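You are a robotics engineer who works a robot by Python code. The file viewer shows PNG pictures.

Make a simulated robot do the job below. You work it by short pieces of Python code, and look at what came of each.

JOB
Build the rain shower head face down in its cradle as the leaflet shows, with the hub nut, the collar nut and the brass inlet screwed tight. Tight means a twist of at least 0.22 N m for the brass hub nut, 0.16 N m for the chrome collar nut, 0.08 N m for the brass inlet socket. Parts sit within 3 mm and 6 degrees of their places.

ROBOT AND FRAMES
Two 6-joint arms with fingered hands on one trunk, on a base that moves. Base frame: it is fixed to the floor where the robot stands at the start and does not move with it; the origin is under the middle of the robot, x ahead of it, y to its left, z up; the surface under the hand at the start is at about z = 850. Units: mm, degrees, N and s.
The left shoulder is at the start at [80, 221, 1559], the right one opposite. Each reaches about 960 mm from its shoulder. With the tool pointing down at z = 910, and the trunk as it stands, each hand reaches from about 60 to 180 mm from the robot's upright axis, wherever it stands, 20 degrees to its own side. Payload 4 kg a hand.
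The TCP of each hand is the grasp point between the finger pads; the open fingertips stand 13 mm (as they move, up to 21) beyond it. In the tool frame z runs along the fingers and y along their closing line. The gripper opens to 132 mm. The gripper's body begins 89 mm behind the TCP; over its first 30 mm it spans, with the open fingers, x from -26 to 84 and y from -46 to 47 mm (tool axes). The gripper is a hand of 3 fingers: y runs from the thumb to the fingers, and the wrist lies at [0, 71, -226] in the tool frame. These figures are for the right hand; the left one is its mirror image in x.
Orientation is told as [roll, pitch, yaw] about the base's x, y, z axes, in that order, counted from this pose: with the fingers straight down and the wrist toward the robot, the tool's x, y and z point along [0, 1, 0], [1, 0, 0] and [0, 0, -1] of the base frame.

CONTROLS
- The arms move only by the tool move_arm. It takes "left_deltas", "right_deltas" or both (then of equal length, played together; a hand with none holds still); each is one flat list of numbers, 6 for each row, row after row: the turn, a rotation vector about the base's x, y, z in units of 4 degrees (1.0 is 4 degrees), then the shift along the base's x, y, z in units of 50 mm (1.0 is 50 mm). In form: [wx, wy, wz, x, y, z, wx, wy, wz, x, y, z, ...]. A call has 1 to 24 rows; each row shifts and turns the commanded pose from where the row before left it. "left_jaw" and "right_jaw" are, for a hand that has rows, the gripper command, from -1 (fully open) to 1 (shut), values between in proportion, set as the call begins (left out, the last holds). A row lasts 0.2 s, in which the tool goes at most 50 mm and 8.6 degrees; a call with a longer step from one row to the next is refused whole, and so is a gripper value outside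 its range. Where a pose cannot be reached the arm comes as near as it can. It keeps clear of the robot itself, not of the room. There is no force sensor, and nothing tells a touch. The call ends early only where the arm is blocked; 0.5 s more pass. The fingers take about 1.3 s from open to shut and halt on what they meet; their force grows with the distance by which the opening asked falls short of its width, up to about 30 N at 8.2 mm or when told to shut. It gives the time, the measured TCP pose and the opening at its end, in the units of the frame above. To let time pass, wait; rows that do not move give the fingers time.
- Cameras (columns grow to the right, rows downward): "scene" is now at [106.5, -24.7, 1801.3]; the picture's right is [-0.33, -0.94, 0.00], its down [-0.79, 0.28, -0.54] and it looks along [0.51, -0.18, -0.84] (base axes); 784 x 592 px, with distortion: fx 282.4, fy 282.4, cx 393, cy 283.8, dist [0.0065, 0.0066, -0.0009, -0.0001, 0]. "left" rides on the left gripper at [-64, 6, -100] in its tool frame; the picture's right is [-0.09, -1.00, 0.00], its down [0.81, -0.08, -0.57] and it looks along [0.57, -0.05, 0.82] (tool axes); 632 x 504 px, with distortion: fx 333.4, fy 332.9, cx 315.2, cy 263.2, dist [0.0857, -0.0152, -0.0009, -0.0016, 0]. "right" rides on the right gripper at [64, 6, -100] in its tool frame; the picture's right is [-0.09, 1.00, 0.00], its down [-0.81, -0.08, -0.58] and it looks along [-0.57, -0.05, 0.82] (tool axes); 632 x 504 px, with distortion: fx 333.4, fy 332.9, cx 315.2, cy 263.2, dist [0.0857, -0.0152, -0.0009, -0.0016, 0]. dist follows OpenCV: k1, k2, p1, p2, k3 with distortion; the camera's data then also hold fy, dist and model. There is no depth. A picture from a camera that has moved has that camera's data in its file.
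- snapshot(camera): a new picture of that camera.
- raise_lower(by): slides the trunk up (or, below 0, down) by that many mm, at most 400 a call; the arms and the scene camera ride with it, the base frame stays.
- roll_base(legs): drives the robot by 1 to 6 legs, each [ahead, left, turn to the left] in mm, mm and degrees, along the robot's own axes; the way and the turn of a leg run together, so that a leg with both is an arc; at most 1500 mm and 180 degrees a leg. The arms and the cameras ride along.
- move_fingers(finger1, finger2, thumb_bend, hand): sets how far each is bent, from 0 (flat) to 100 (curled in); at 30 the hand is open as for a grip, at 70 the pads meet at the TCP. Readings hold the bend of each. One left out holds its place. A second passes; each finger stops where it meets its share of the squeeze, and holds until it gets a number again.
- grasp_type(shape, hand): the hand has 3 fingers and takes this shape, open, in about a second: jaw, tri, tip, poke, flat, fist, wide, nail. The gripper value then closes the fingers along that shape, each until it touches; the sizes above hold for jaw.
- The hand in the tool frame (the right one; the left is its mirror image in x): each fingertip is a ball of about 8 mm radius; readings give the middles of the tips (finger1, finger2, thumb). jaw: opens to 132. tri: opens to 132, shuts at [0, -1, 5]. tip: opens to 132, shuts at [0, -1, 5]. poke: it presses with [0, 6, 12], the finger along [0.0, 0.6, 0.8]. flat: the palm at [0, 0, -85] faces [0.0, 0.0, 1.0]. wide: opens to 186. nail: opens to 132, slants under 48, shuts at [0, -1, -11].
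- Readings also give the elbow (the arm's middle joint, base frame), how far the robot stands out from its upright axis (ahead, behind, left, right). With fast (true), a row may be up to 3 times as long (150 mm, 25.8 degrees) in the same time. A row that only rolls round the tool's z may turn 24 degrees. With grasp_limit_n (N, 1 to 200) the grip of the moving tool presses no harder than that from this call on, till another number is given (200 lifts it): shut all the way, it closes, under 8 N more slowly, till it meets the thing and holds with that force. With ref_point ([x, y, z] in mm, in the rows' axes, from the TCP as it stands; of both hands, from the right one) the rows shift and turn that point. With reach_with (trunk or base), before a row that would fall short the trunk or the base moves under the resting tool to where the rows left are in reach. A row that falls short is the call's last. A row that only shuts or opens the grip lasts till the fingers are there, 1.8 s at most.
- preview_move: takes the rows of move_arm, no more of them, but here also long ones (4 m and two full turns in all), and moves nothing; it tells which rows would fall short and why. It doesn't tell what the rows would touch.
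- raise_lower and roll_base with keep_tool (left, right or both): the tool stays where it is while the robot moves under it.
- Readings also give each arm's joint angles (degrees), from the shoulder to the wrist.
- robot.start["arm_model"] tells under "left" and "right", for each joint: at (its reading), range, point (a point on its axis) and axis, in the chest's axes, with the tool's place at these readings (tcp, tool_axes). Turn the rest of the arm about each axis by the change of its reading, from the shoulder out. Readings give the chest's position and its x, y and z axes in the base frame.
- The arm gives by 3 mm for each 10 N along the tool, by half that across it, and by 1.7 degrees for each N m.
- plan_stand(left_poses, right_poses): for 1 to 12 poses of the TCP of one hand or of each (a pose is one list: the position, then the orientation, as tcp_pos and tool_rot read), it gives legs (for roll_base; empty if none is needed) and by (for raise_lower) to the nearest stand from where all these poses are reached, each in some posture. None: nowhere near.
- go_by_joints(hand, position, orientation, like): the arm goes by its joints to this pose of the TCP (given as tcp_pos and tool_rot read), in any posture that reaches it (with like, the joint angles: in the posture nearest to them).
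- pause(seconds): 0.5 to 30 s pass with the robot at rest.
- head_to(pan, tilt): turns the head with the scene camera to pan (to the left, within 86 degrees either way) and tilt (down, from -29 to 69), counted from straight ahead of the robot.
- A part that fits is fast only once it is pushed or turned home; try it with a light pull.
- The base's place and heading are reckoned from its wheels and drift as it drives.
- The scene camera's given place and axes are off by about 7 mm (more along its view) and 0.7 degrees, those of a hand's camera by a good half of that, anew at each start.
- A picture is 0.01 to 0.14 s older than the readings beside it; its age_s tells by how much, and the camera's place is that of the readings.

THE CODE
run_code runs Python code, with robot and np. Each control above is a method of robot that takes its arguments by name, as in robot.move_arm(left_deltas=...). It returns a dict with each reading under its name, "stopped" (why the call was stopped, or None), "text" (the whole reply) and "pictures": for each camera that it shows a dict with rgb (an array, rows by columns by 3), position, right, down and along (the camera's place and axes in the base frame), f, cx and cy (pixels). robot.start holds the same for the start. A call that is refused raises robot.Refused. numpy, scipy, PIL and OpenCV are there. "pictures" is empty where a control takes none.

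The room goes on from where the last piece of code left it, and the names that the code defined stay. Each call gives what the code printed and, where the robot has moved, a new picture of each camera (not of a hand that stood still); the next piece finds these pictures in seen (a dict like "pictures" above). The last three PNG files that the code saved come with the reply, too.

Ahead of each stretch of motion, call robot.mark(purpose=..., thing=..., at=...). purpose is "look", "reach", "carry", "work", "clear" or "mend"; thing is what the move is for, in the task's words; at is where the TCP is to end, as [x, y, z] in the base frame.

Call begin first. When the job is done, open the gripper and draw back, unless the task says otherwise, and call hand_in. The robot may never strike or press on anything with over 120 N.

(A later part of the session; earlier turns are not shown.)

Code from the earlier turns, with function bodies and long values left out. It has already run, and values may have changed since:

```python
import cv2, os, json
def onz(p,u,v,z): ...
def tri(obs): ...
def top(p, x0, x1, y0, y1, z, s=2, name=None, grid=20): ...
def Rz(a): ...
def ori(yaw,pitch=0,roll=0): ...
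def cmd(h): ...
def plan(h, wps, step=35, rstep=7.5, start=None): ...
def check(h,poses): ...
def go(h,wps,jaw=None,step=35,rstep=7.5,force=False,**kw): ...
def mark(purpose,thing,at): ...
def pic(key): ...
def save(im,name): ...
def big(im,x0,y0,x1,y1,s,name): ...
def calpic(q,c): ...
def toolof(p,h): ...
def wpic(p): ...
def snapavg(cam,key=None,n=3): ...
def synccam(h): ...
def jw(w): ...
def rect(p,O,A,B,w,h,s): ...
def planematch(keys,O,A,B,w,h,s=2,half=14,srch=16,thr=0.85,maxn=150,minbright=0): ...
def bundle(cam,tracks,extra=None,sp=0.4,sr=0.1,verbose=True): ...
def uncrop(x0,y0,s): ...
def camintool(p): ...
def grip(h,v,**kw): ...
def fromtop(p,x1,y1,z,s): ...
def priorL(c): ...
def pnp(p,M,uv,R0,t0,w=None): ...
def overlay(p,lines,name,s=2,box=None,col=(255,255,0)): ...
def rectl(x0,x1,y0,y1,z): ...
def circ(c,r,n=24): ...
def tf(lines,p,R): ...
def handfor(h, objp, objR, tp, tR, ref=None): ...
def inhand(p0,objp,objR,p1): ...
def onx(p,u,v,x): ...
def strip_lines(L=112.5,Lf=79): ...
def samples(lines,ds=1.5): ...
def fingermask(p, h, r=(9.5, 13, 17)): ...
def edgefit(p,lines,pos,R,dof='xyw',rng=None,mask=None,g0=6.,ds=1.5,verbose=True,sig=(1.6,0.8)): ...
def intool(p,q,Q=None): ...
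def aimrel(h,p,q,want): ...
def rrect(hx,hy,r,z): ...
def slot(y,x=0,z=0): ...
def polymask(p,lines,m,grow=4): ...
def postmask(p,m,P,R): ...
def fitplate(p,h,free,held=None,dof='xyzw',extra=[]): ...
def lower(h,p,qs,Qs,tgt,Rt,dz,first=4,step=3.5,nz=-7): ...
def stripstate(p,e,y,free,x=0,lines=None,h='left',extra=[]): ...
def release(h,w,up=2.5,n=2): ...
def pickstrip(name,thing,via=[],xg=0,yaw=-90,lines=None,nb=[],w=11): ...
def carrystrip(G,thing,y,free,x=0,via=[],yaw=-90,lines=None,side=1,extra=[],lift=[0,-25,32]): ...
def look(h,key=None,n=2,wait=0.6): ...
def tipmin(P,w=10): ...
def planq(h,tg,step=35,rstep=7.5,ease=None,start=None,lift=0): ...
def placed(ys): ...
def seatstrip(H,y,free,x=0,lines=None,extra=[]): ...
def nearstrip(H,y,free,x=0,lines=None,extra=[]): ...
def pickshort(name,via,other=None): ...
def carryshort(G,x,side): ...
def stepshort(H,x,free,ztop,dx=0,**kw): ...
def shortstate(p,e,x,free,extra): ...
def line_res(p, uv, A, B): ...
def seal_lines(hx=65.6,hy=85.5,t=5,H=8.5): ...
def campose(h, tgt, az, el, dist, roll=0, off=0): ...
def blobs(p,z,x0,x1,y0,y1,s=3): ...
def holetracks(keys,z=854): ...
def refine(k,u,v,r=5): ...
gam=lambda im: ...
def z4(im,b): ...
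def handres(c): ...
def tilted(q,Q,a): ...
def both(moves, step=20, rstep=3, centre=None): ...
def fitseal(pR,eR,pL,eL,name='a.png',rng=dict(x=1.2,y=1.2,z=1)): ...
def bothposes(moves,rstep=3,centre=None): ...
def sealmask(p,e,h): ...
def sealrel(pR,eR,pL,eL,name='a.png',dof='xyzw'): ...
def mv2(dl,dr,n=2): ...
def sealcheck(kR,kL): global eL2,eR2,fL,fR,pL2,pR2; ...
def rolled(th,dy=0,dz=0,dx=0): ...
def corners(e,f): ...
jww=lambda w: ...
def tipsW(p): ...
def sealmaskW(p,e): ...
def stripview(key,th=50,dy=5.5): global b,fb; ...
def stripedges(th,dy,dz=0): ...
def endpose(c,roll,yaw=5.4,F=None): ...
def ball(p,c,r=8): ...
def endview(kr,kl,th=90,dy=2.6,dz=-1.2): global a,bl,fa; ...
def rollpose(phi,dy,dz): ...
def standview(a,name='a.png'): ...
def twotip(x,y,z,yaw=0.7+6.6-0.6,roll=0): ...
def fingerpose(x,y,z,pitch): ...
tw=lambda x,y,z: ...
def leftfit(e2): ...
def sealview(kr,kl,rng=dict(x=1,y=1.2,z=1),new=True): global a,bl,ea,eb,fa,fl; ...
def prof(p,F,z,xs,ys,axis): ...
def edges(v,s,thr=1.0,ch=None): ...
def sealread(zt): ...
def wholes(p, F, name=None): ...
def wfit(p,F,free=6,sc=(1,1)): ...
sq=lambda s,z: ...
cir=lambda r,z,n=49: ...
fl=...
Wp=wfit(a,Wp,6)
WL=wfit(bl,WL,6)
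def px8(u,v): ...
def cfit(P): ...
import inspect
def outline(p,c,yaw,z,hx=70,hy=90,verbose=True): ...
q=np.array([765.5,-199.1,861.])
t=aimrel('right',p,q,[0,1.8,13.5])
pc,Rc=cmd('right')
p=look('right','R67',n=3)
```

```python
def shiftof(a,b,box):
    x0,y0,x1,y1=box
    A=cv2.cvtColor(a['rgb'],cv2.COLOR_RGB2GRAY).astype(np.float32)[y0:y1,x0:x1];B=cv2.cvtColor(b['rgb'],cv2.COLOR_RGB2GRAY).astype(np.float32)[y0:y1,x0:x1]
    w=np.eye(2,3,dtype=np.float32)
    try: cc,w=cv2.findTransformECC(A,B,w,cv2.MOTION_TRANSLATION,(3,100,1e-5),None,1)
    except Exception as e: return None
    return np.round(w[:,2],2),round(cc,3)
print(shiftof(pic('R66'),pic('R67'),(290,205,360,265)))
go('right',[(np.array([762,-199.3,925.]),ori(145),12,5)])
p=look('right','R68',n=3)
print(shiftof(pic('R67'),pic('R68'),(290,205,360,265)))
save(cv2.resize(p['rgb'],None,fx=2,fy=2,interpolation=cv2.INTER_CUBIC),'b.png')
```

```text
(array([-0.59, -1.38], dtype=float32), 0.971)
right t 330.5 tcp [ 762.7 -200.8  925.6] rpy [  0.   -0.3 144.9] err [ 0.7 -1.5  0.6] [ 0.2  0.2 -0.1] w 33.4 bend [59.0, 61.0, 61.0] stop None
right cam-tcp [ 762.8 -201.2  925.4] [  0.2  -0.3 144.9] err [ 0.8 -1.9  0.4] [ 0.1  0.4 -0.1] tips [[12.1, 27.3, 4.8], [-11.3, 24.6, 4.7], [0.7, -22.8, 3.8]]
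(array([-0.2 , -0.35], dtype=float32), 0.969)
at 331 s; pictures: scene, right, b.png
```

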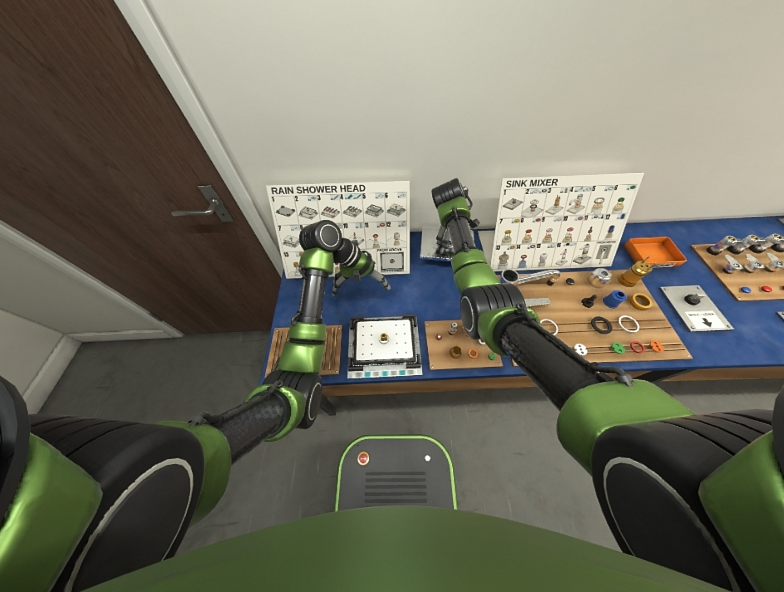

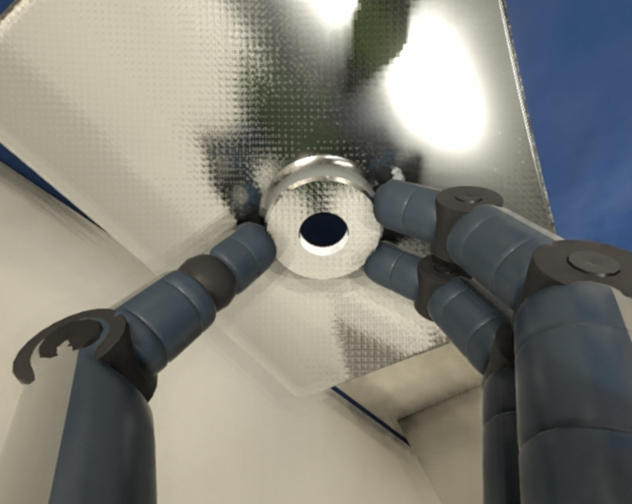

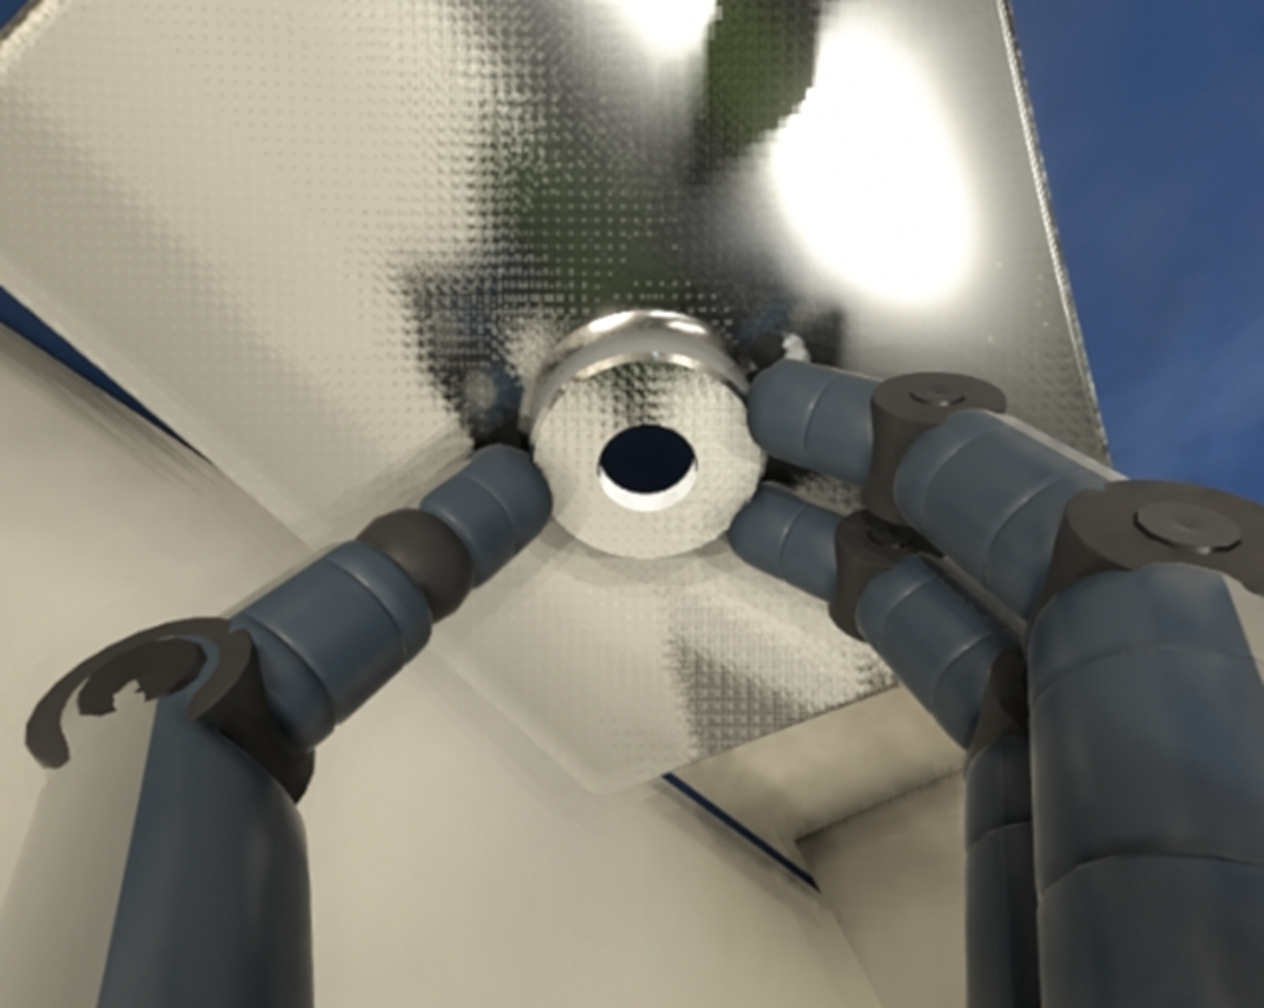

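```python
p=pic('R68')
hc=onz(p,323.6,233.6,p['tool'][0][2]-4.5);print(hc,intool(p,hc))
off=intool(p,hc);Rf=ori(154.2)
tg=np.array([423.6,22,0])-Rf@np.array([off[0],off[1],0]);tg[2]=948;print(tg)
wps=[(np.array([700,-203,955.]),ori(147),30,5),(np.array([610,-195,960.]),ori(150),35,5),(np.array([495,-128,960.]),ori(154.2),35,5),(np.array([442,-50,955.]),Rf,30,5),(tg+[0,-12,0],Rf,22,5),(tg+[0,0,-4],Rf,12,5),(tg+[0,0,-18],Rf,8,5)]
P=plan('right',wps);print(len(P),check('right',P))
go('right',wps)
p=look('right','R69',n=3);l=look('left','L71',n=3,wait=0)
save(cv2.resize(p['rgb'],None,fx=2,fy=2,interpolation=cv2.INTER_CUBIC),'a.png')
save(cv2.resize(l['rgb'],None,fx=2,fy=2,interpolation=cv2.INTER_CUBIC),'b.png')
print(shiftof(pic('R68'),pic('R69'),(290,205,360,265)))
```

```text
[ 758.68120931 -201.00867127  920.89232776] [2.17884008 3.47706576 4.52719349]
[427.67876654  22.44832347 948.        ]
right rows 21 min margin 14 max joint step 8 end q [-45, 6, 111, -37, -98, -122] 
21 14
right t 336.3 tcp [428.9  23.4 932.6] rpy [-1.000e-01 -5.000e-01  1.544e+02] err [1.2 0.9 2.6] [0.3 0.4 0.2] w 33.0 bend [59.0, 61.0, 61.0] stop None
right cam-tcp [429.8  22.2 931. ] [ -0.   -0.4 154.3] err [ 2.1 -0.2  1. ] [0.2 0.3 0.1] tips [[12.1, 27.3, 4.8], [-12.2, 23.7, 5.3], [0.7, -22.8, 3.8]]
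left cam-tcp [562.1  87.  935.5] [-0.1 -0.1 91.7] err [-2.9 -1.   5.5] [ 0.1 -0.1 -0.3] tips [[-12.5, 78.0, 2.9], [12.0, 78.1, 3.4], [-0.4, -78.2, 2.1]]
(array([-0.24, -0.26], dtype=float32), 0.635)
at 337 s; pictures: scene, right, a.png, b.png
```

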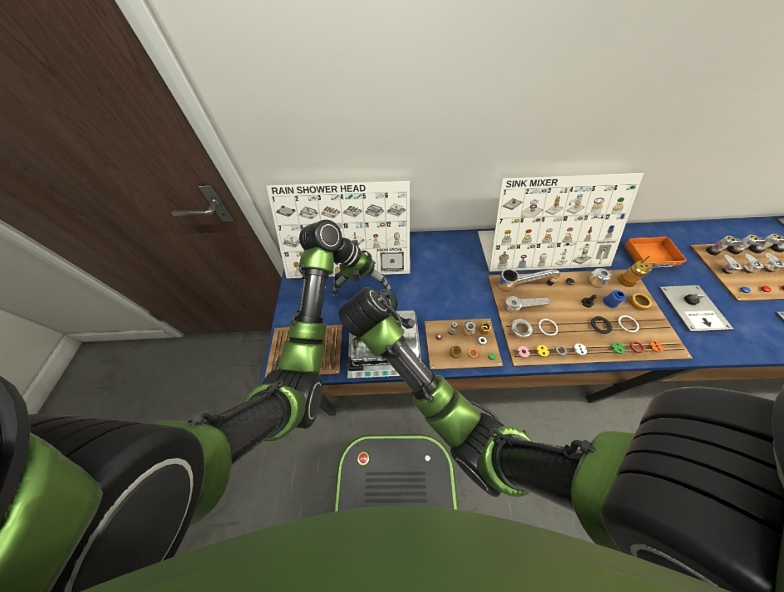

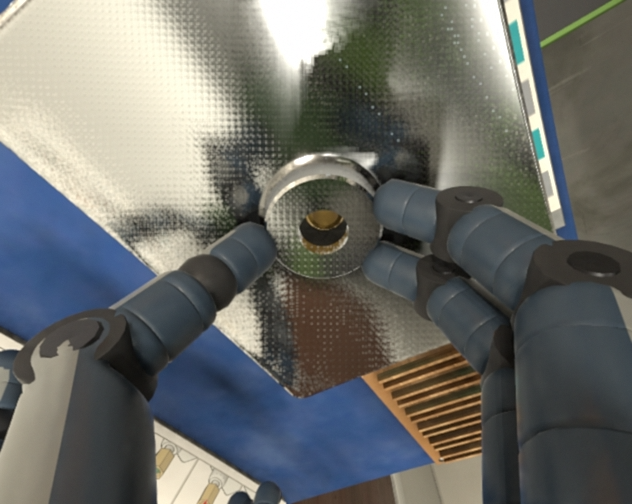

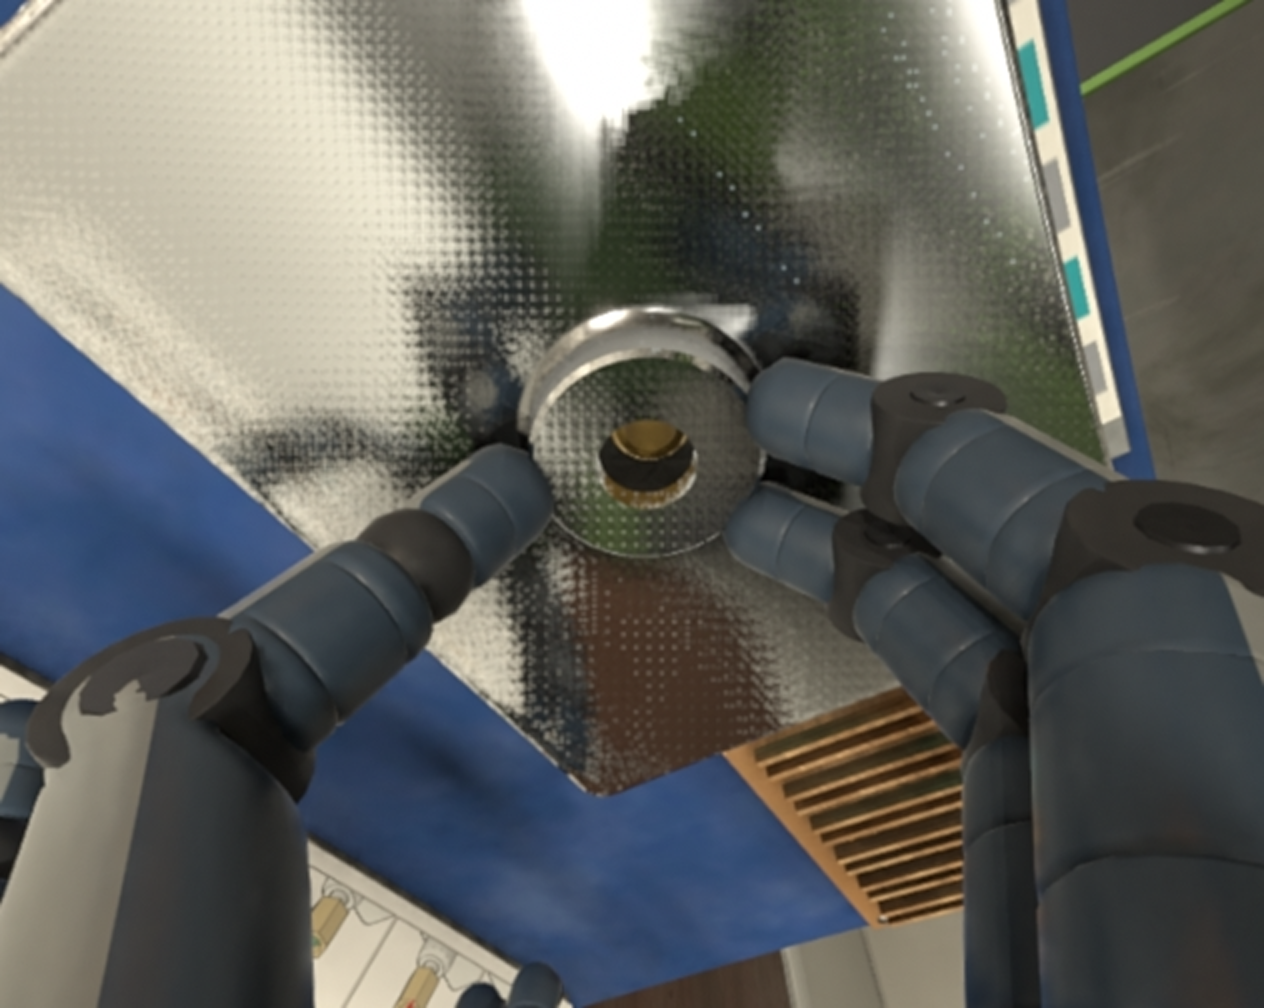

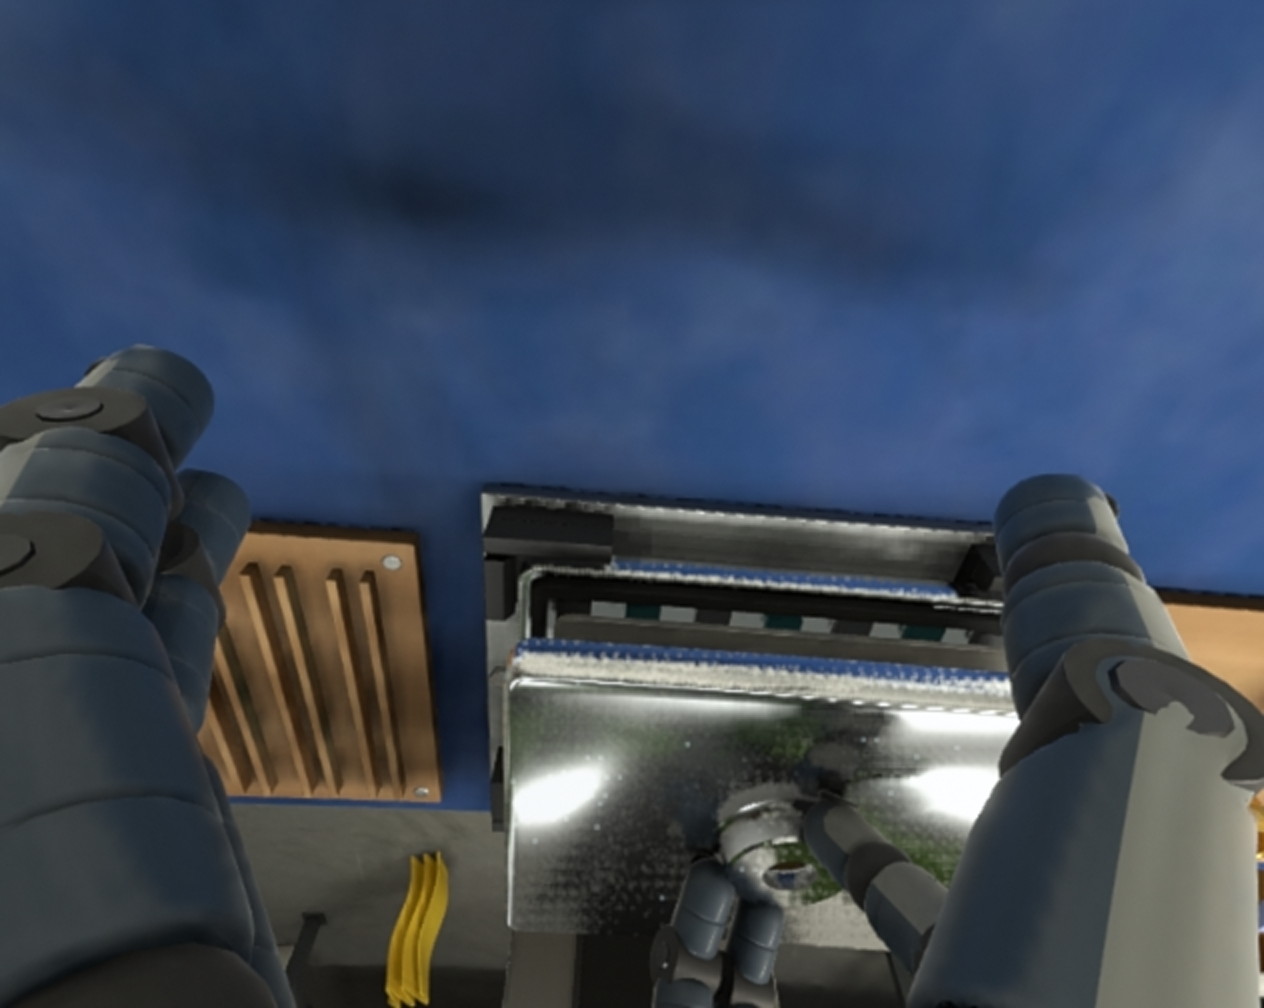

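```python
p=pic('R69');l=pic('L71')
zt=p['tool'][0][2]-4.5
a=top(p,400,450,-3,47,910.5,s=12,grid=5);b=top(p,400,450,-3,47,zt,s=12,grid=5)
save(np.hstack([gam(a),gam(b)]),'a.png')
zs=p['tool'][0][2]-15.5
CO=[rrect(70,90,5,0),rrect(70,90,5,-13),cir(20,11),cir(8.5,11)]
c=onz(p,323.4,233.3,zt);print(c)
pos=np.array([c[0],c[1],zs])
overlay(p,tf(CO,pos,Rz(0.6)),'b.png',s=2)
overlay(l,tf(CO,pos,Rz(0.6))+tf([rrect(69.5,89.5,5,5.5)],np.array([423.3,22.9,867.7]),Rz(1.2)),'c.png',s=4,box=(230,230,540,490))
```

```text
[425.67561363  21.62708514 926.49289286]
at 337 s; pictures: a.png, b.png, c.png
```

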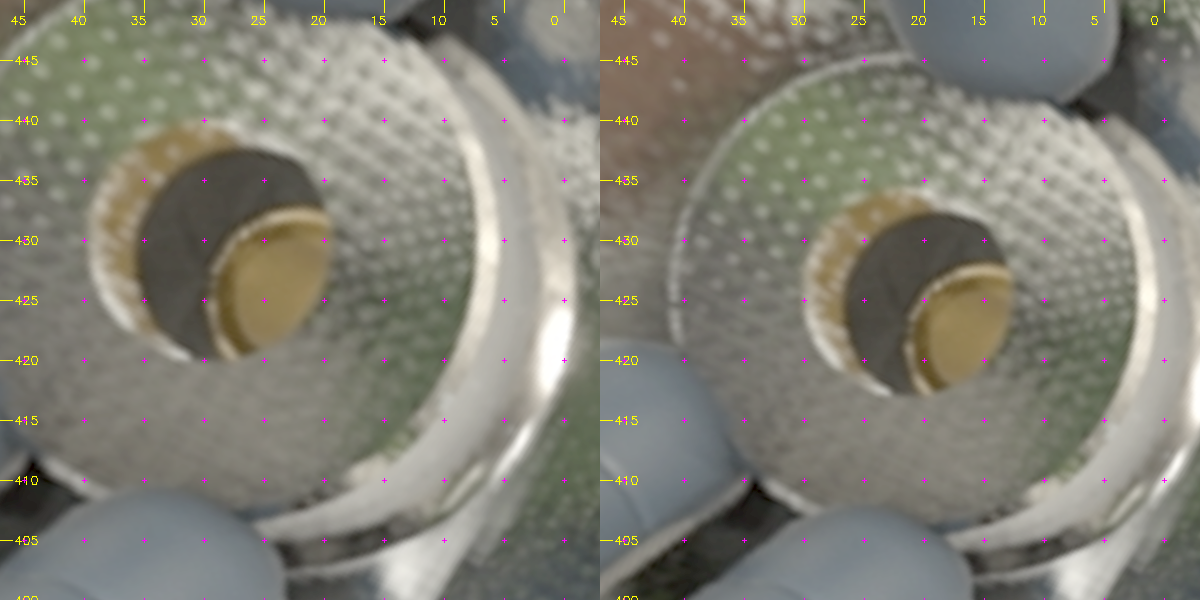

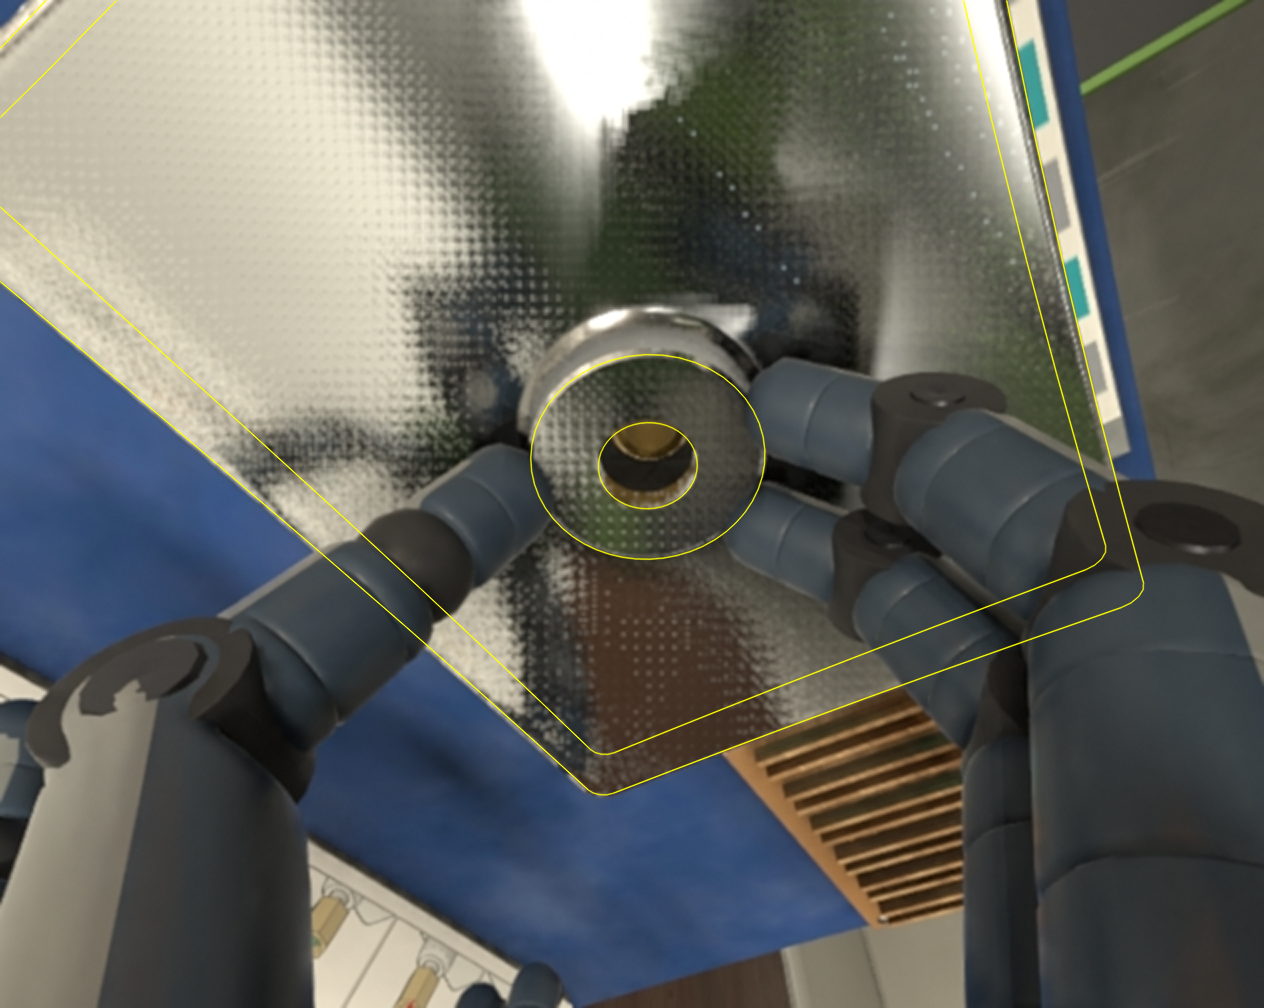

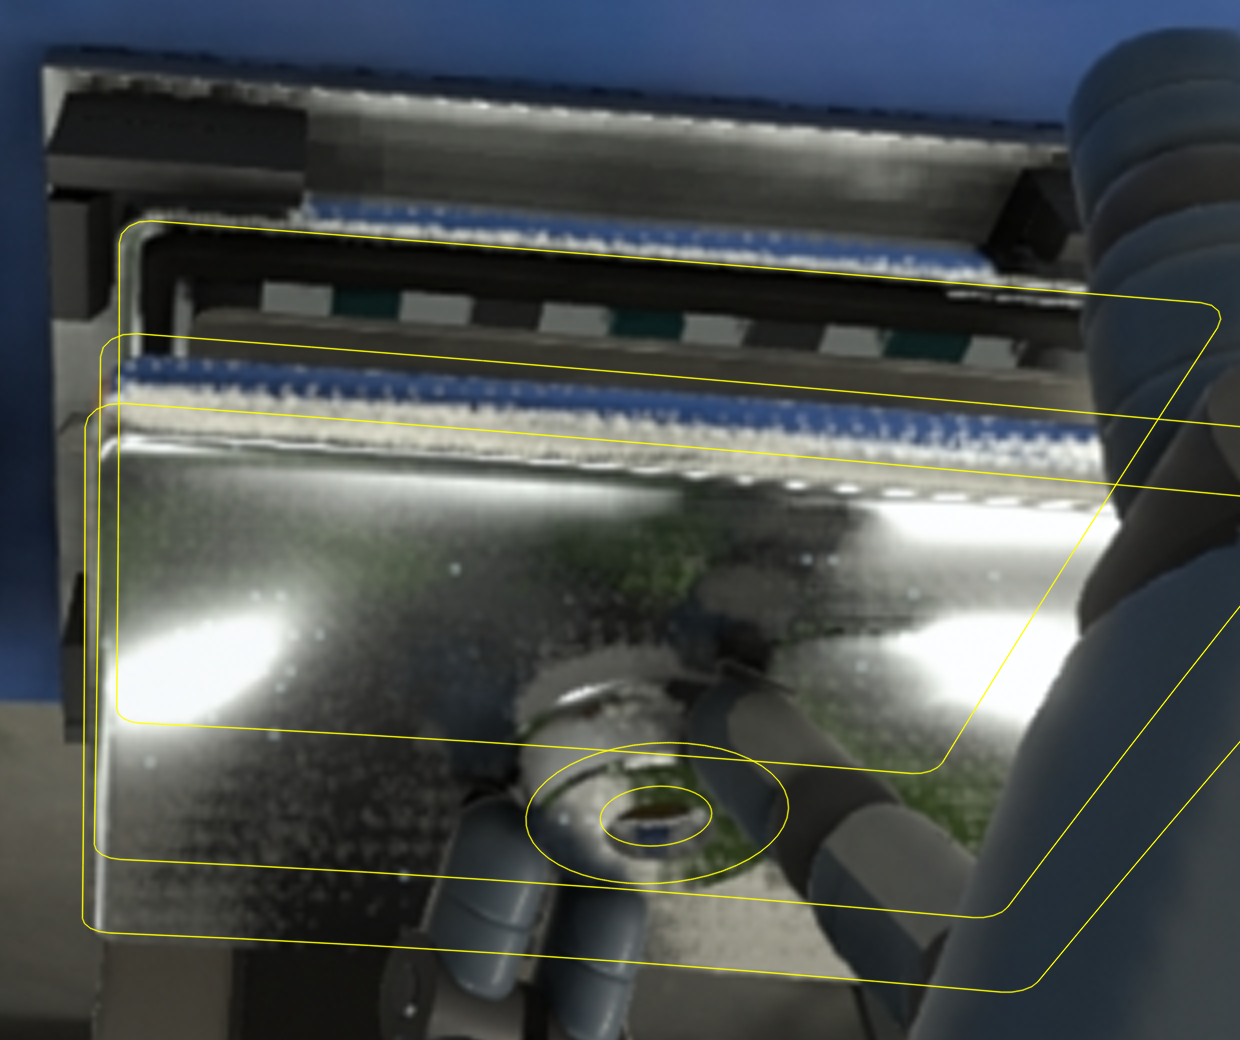

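```python
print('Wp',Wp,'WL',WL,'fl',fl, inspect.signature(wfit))
l0=pic('L70');print(l0['position'],l['position'],l0['along'],l['along'])
print(shiftof(l0,l,(120,255,320,300)))
big(l['rgb'],235,270,335,370,10,'a.png')
big(p['rgb'],260,350,340,410,10,'b.png')
big(gam(l['rgb']),340,380,440,470,10,'c.png')
```

```text
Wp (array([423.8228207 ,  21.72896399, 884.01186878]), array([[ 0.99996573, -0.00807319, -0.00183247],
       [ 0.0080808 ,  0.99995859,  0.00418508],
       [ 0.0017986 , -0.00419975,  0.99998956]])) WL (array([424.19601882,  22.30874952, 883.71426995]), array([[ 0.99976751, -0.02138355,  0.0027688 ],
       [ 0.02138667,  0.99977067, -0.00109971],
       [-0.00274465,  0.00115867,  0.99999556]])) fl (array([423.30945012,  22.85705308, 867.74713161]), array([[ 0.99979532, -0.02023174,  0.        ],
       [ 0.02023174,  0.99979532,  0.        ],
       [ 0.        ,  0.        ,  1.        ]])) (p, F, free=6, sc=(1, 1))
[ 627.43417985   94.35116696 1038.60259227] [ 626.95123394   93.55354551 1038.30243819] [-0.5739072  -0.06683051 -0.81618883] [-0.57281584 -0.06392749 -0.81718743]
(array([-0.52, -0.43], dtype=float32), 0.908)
at 337 s; pictures: a.png, b.png, c.png
```

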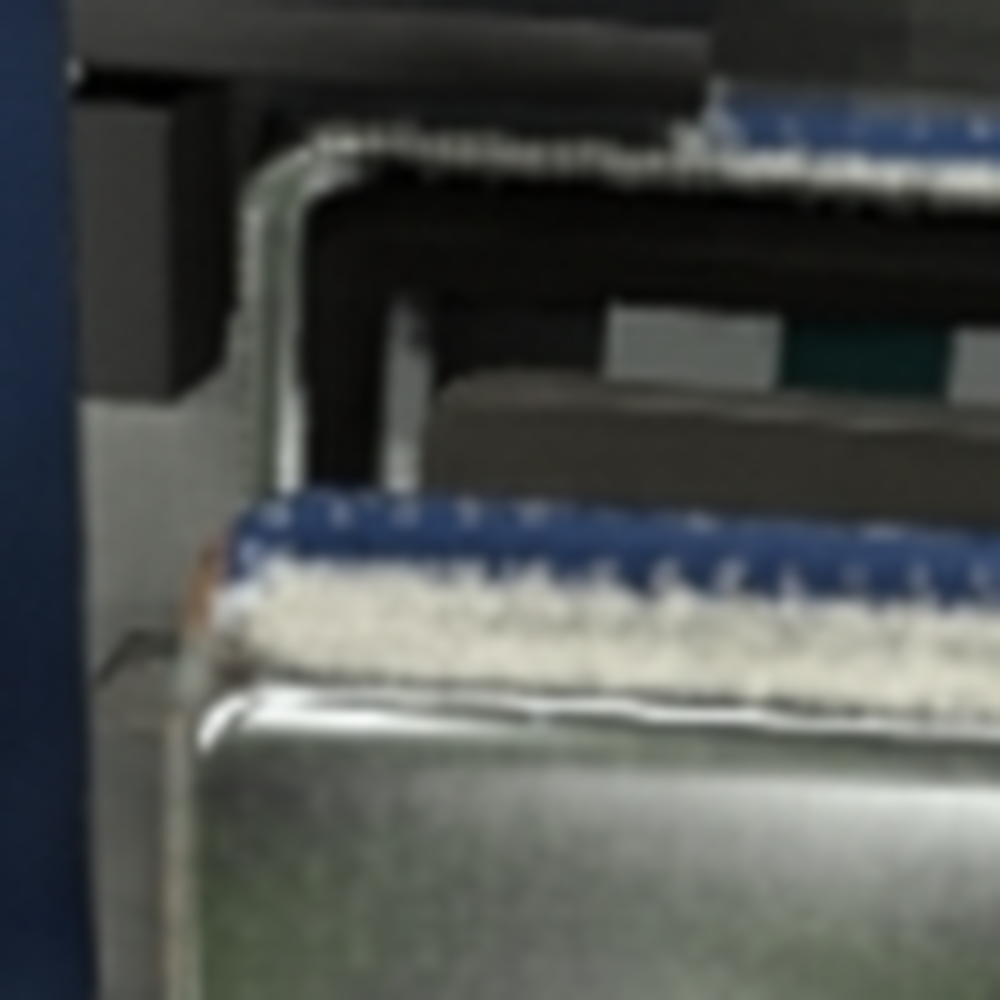

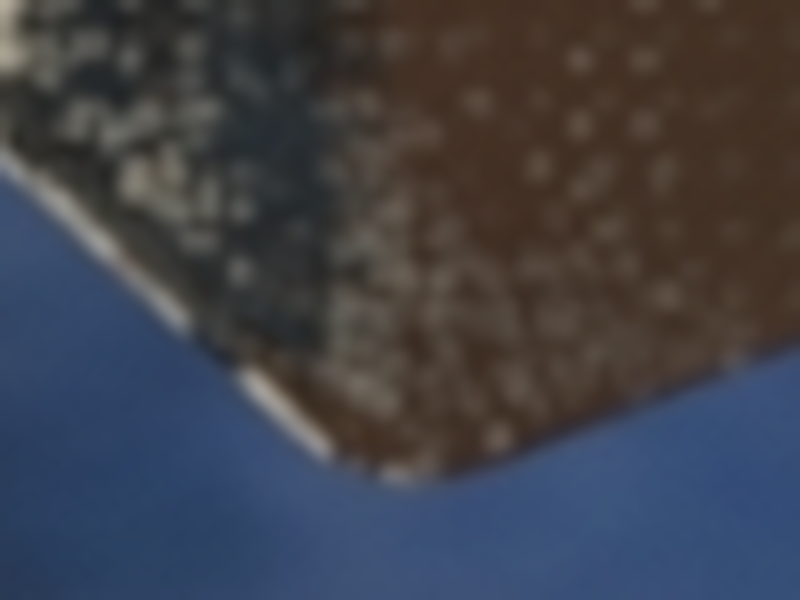

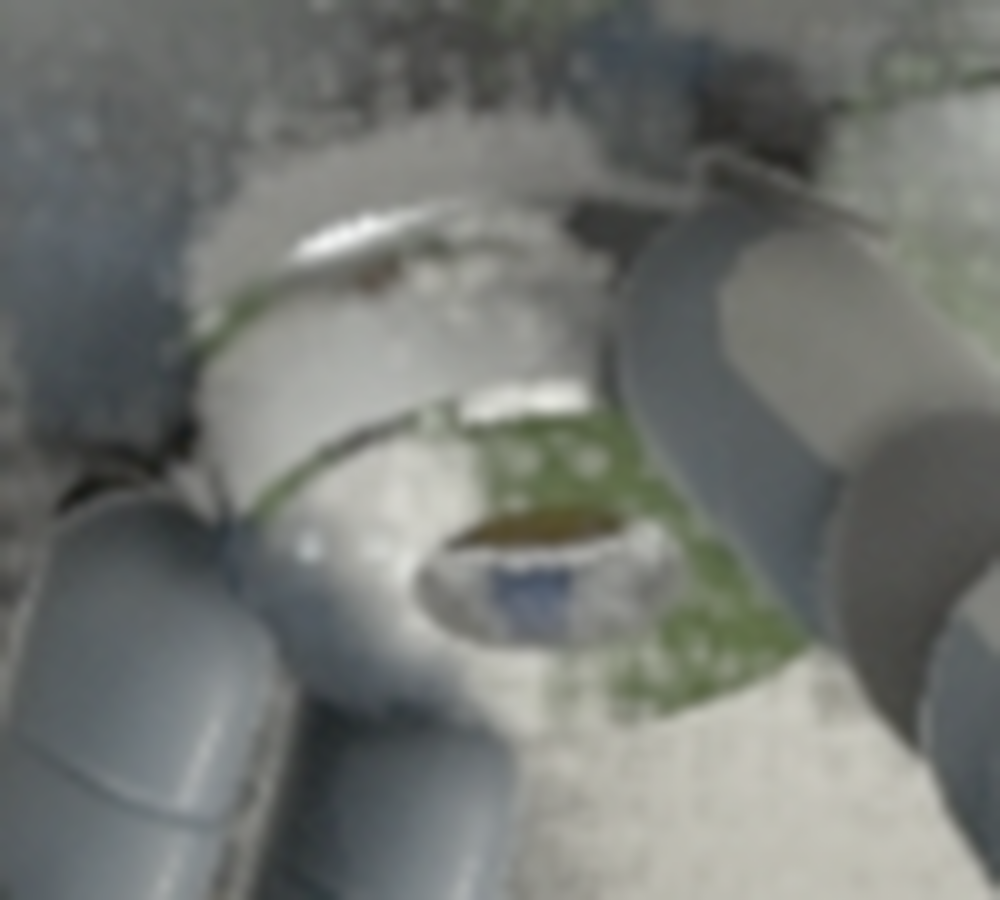

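```python
def regcam(l,A,B):
    # camera l whose frame sees the object at pose A, moved so that it sees it at pose B
    D=B[1]@A[1].T;m=dict(l)
    m['position']=B[0]+D@(np.array(l['position'])-A[0])
    for k in ['right','down','along']: m[k]=D@np.array(l[k])
    return m
lm=dict(l0);lm['rgb']=l['rgb'];lm['cx']=l0['cx']-0.5;lm['cy']=l0['cy']-0.43
lm=regcam(lm,(WL[0],Rz(1.22)),(Wp[0],Rz(0.46)))
for L in (l,lm):
    X,r=tri([(p,323.4,233.3),(L,394.7,437.3)]);print(X,r,intool(p,X))
    X2,r=tri([(p,299,398),(L,256,340)]);print(X2,r,X2-X)
print(onz(p,300,397,915.5))
```

```text
[425.13658736  20.90745946 928.24346081] [array([0.4, 0.3]), array([ 0.3, -0.1])] [3.18780487 3.60492417 2.77304223]
[491.42123056 108.59971137 918.6161073 ] [array([0.9, 0.9]), array([ 1. , -0.8])] [66.2846432  87.69225191 -9.62735351]
[424.88258005  20.1620299  929.40587393] [array([0.1, 0. ]), array([ 0., -0.])] [3.96911801 3.51913907 1.60960771]
[491.12482223 107.53910486 918.92416232] [array([0.2, 0.3]), array([ 0.3, -0.2])] [ 66.24224218  87.37707496 -10.48171161]
[493.08137988 111.15262306 915.5       ]
at 337 s; pictures: none, as the robot has not moved
```

```python
pc,Rc=cmd('right')
go('right',[(pc+[-0.5,1.5,-12.5],Rc,5,5)])
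p=look('right','R70',n=3);l=look('left','L72',n=3,wait=0)
def pair(p,zA,zB,c=(424,22),h=18,s=16,name='a.png'):
    a=top(p,c[0]-h,c[0]+h,c[1]-h,c[1]+h,zA,s=s,grid=5);b=top(p,c[0]-h,c[0]+h,c[1]-h,c[1]+h,zB,s=s,grid=5)
    save(np.hstack([gam(a),gam(b)]),name)
pair(p,910.5,p['tool'][0][2]-1.7)
print(onz(p,323.4,233.3,p['tool'][0][2]-1.7))
big(l['rgb'],230,230,540,490,4,'c.png')
```

```text
right t 337.9 tcp [429.6  22.4 919.8] rpy [-1.000e-01 -5.000e-01  1.544e+02] err [ 2.5 -1.6  2.3] [0.3 0.4 0.2] w 31.8 bend [59.0, 61.0, 61.0] stop None
right cam-tcp [429.3  22.3 919.1] [ 1.000e-01 -5.000e-01  1.542e+02] err [ 2.1 -1.6  1.6] [0.1 0.5 0. ] tips [[12.1, 27.3, 4.8], [-12.2, 23.7, 5.3], [0.5, -22.4, 4.0]]
left cam-tcp [562.1  87.  935.5] [-0.1 -0.1 91.7] err [-2.9 -1.   5.5] [ 0.1 -0.1 -0.3] tips [[-12.5, 78.0, 2.9], [12.0, 78.1, 3.4], [-0.4, -78.2, 2.1]]
[424.40209919  20.30775622 917.36987964]
at 338 s; pictures: scene, right, a.png, c.png
```

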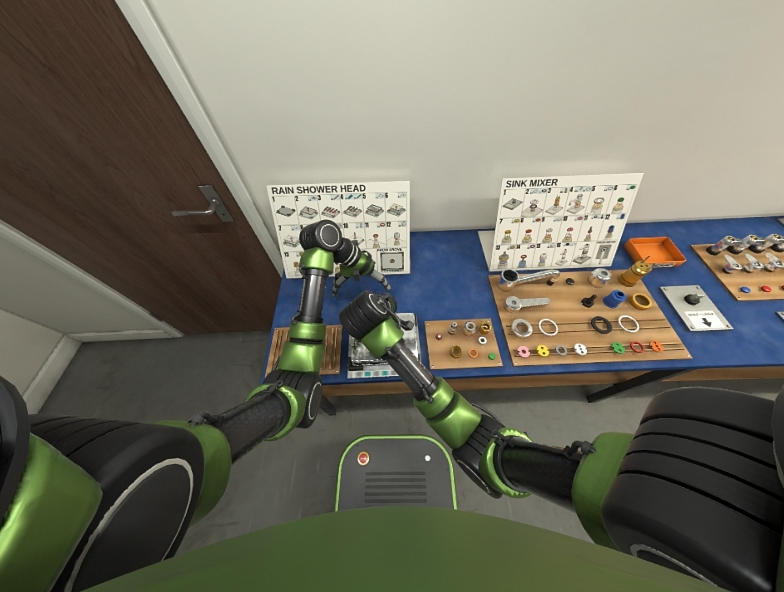

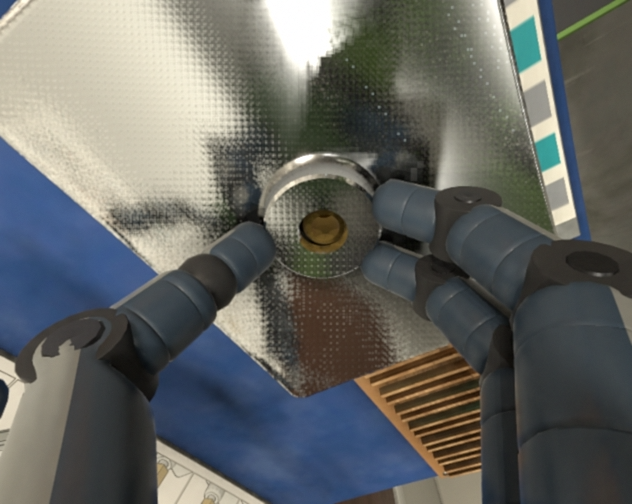

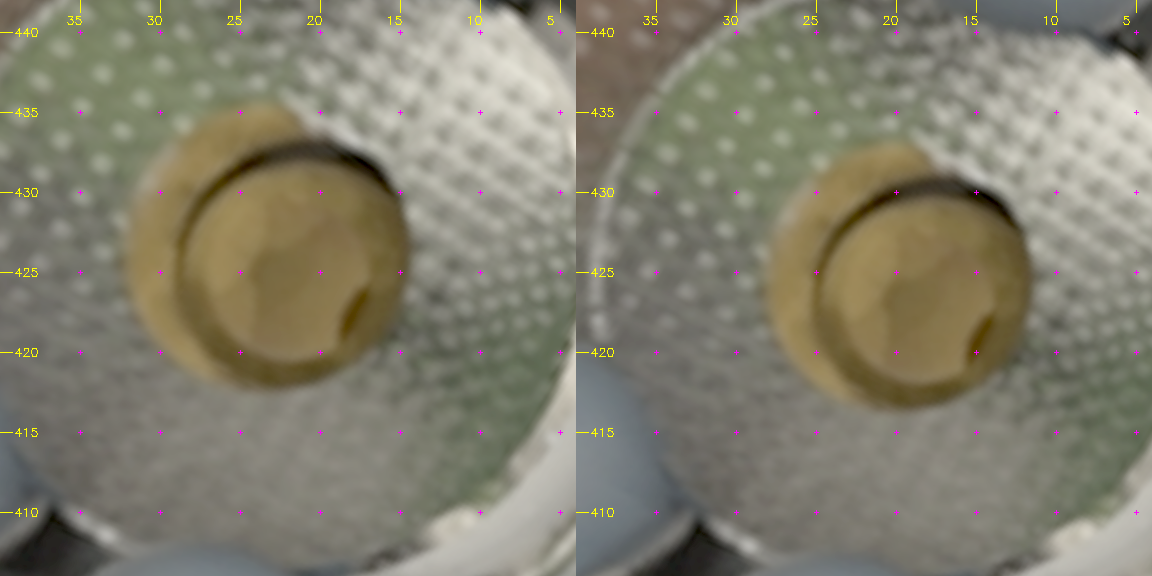

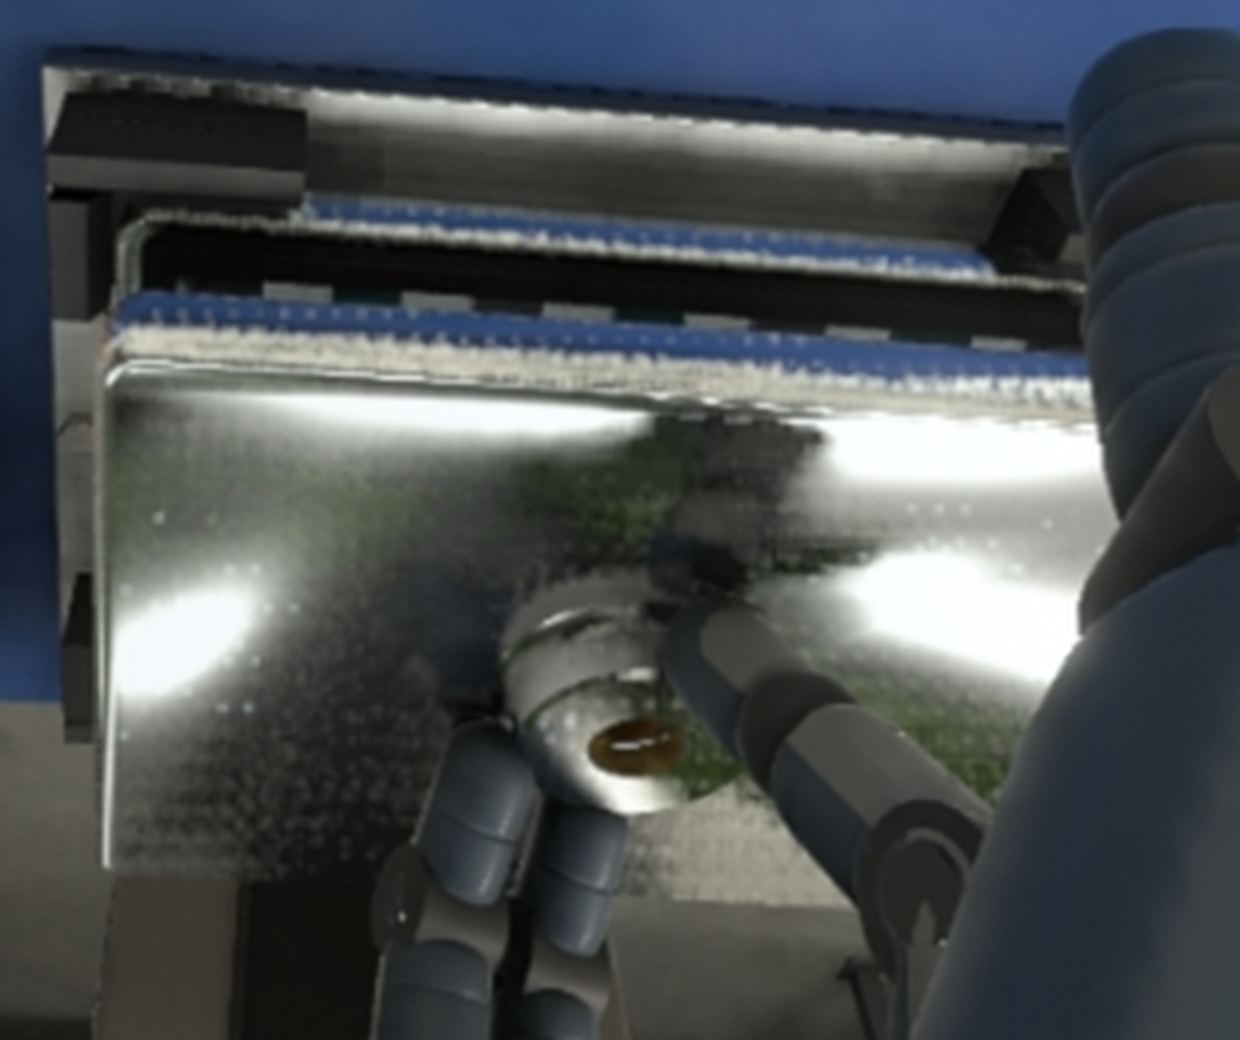

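```python
pc,Rc=cmd('right')
go('right',[(pc+[-0.3,1.6,-0.5],Rc,5,5),(pc+[-0.3,1.6,-3],Rc,5,5)])
p=look('right','R71',n=3)
pair(p,910.5,p['tool'][0][2]-1.7)
print(shiftof(pic('R70'),p,(265,150,380,200)))
```

```text
right t 339.2 tcp [427.8  25.2 917. ] rpy [-1.000e-01 -5.000e-01  1.544e+02] err [ 0.9 -0.3  2.5] [0.3 0.4 0.2] w 31.8 bend [59.0, 61.0, 61.0] stop None
right cam-tcp [428.   24.7 916.9] [  0.   -0.4 154.3] err [ 1.1 -0.8  2.4] [0.1 0.4 0.1] tips [[12.5, 25.6, 4.7], [-12.2, 23.7, 5.3], [0.5, -22.4, 4.0]]
(array([-0.07, -0.07], dtype=float32), 0.997)
at 340 s; pictures: scene, right, a.png
```

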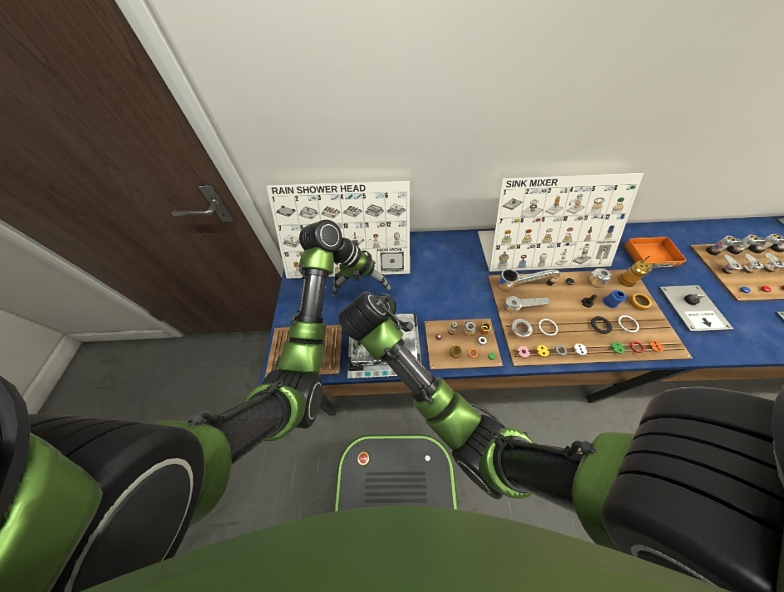

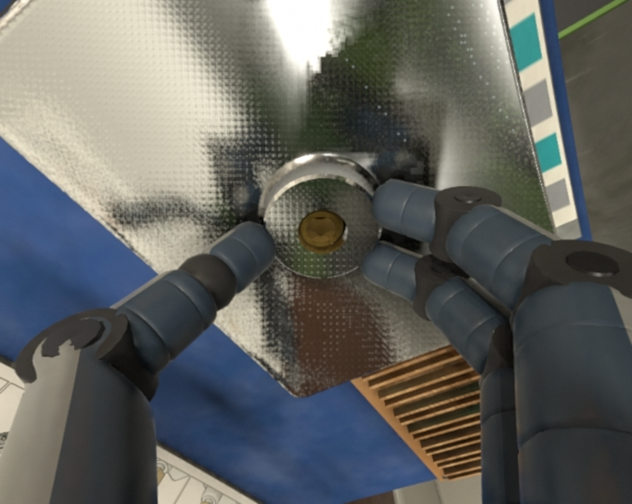

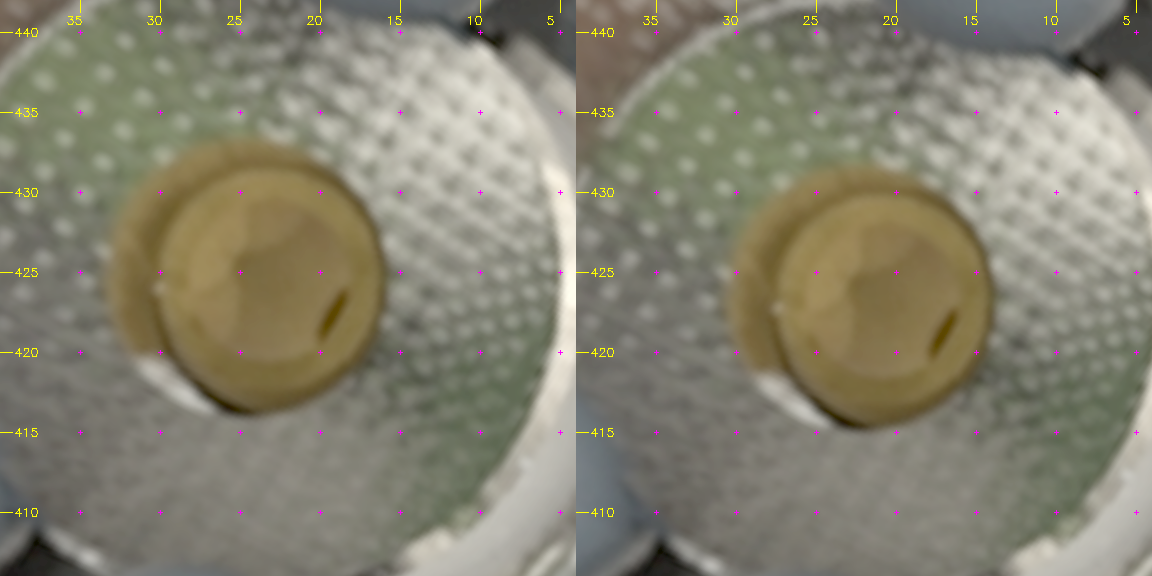

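```python
pc,Rc=cmd('right')
go('right',[(pc+[0.6,0.1,-1],Rc,5,5),(pc+[0.6,0.1,-7],Rc,2.5,5)])
p=look('right','R72',n=3);l=look('left','L73',n=3,wait=0)
pair(p,910.5,p['tool'][0][2]-1.7)
print(shiftof(pic('R70'),p,(265,150,380,200)))
big(l['rgb'],230,230,540,490,4,'c.png')
```

```text
right t 340.9 tcp [428.5  25.7 909.7] rpy [-1.000e-01 -5.000e-01  1.544e+02] err [1.  0.  2.2] [0.3 0.4 0.2] w 31.6 bend [59.0, 61.0, 61.0] stop None
right cam-tcp [428.6  25.3 908.5] [  0.   -0.6 154.2] err [ 1.1 -0.3  1. ] [0.2 0.5 0. ] tips [[12.5, 25.6, 4.7], [-12.2, 23.7, 5.3], [0.5, -22.4, 4.0]]
left cam-tcp [562.1  87.  935.5] [-0.1 -0.1 91.7] err [-2.9 -1.   5.5] [ 0.1 -0.1 -0.3] tips [[-12.5, 78.0, 2.9], [12.0, 78.1, 3.4], [-0.4, -78.2, 2.1]]
(array([-0.25, -0.54], dtype=float32), 0.982)
at 341 s; pictures: scene, right, a.png, c.png
```

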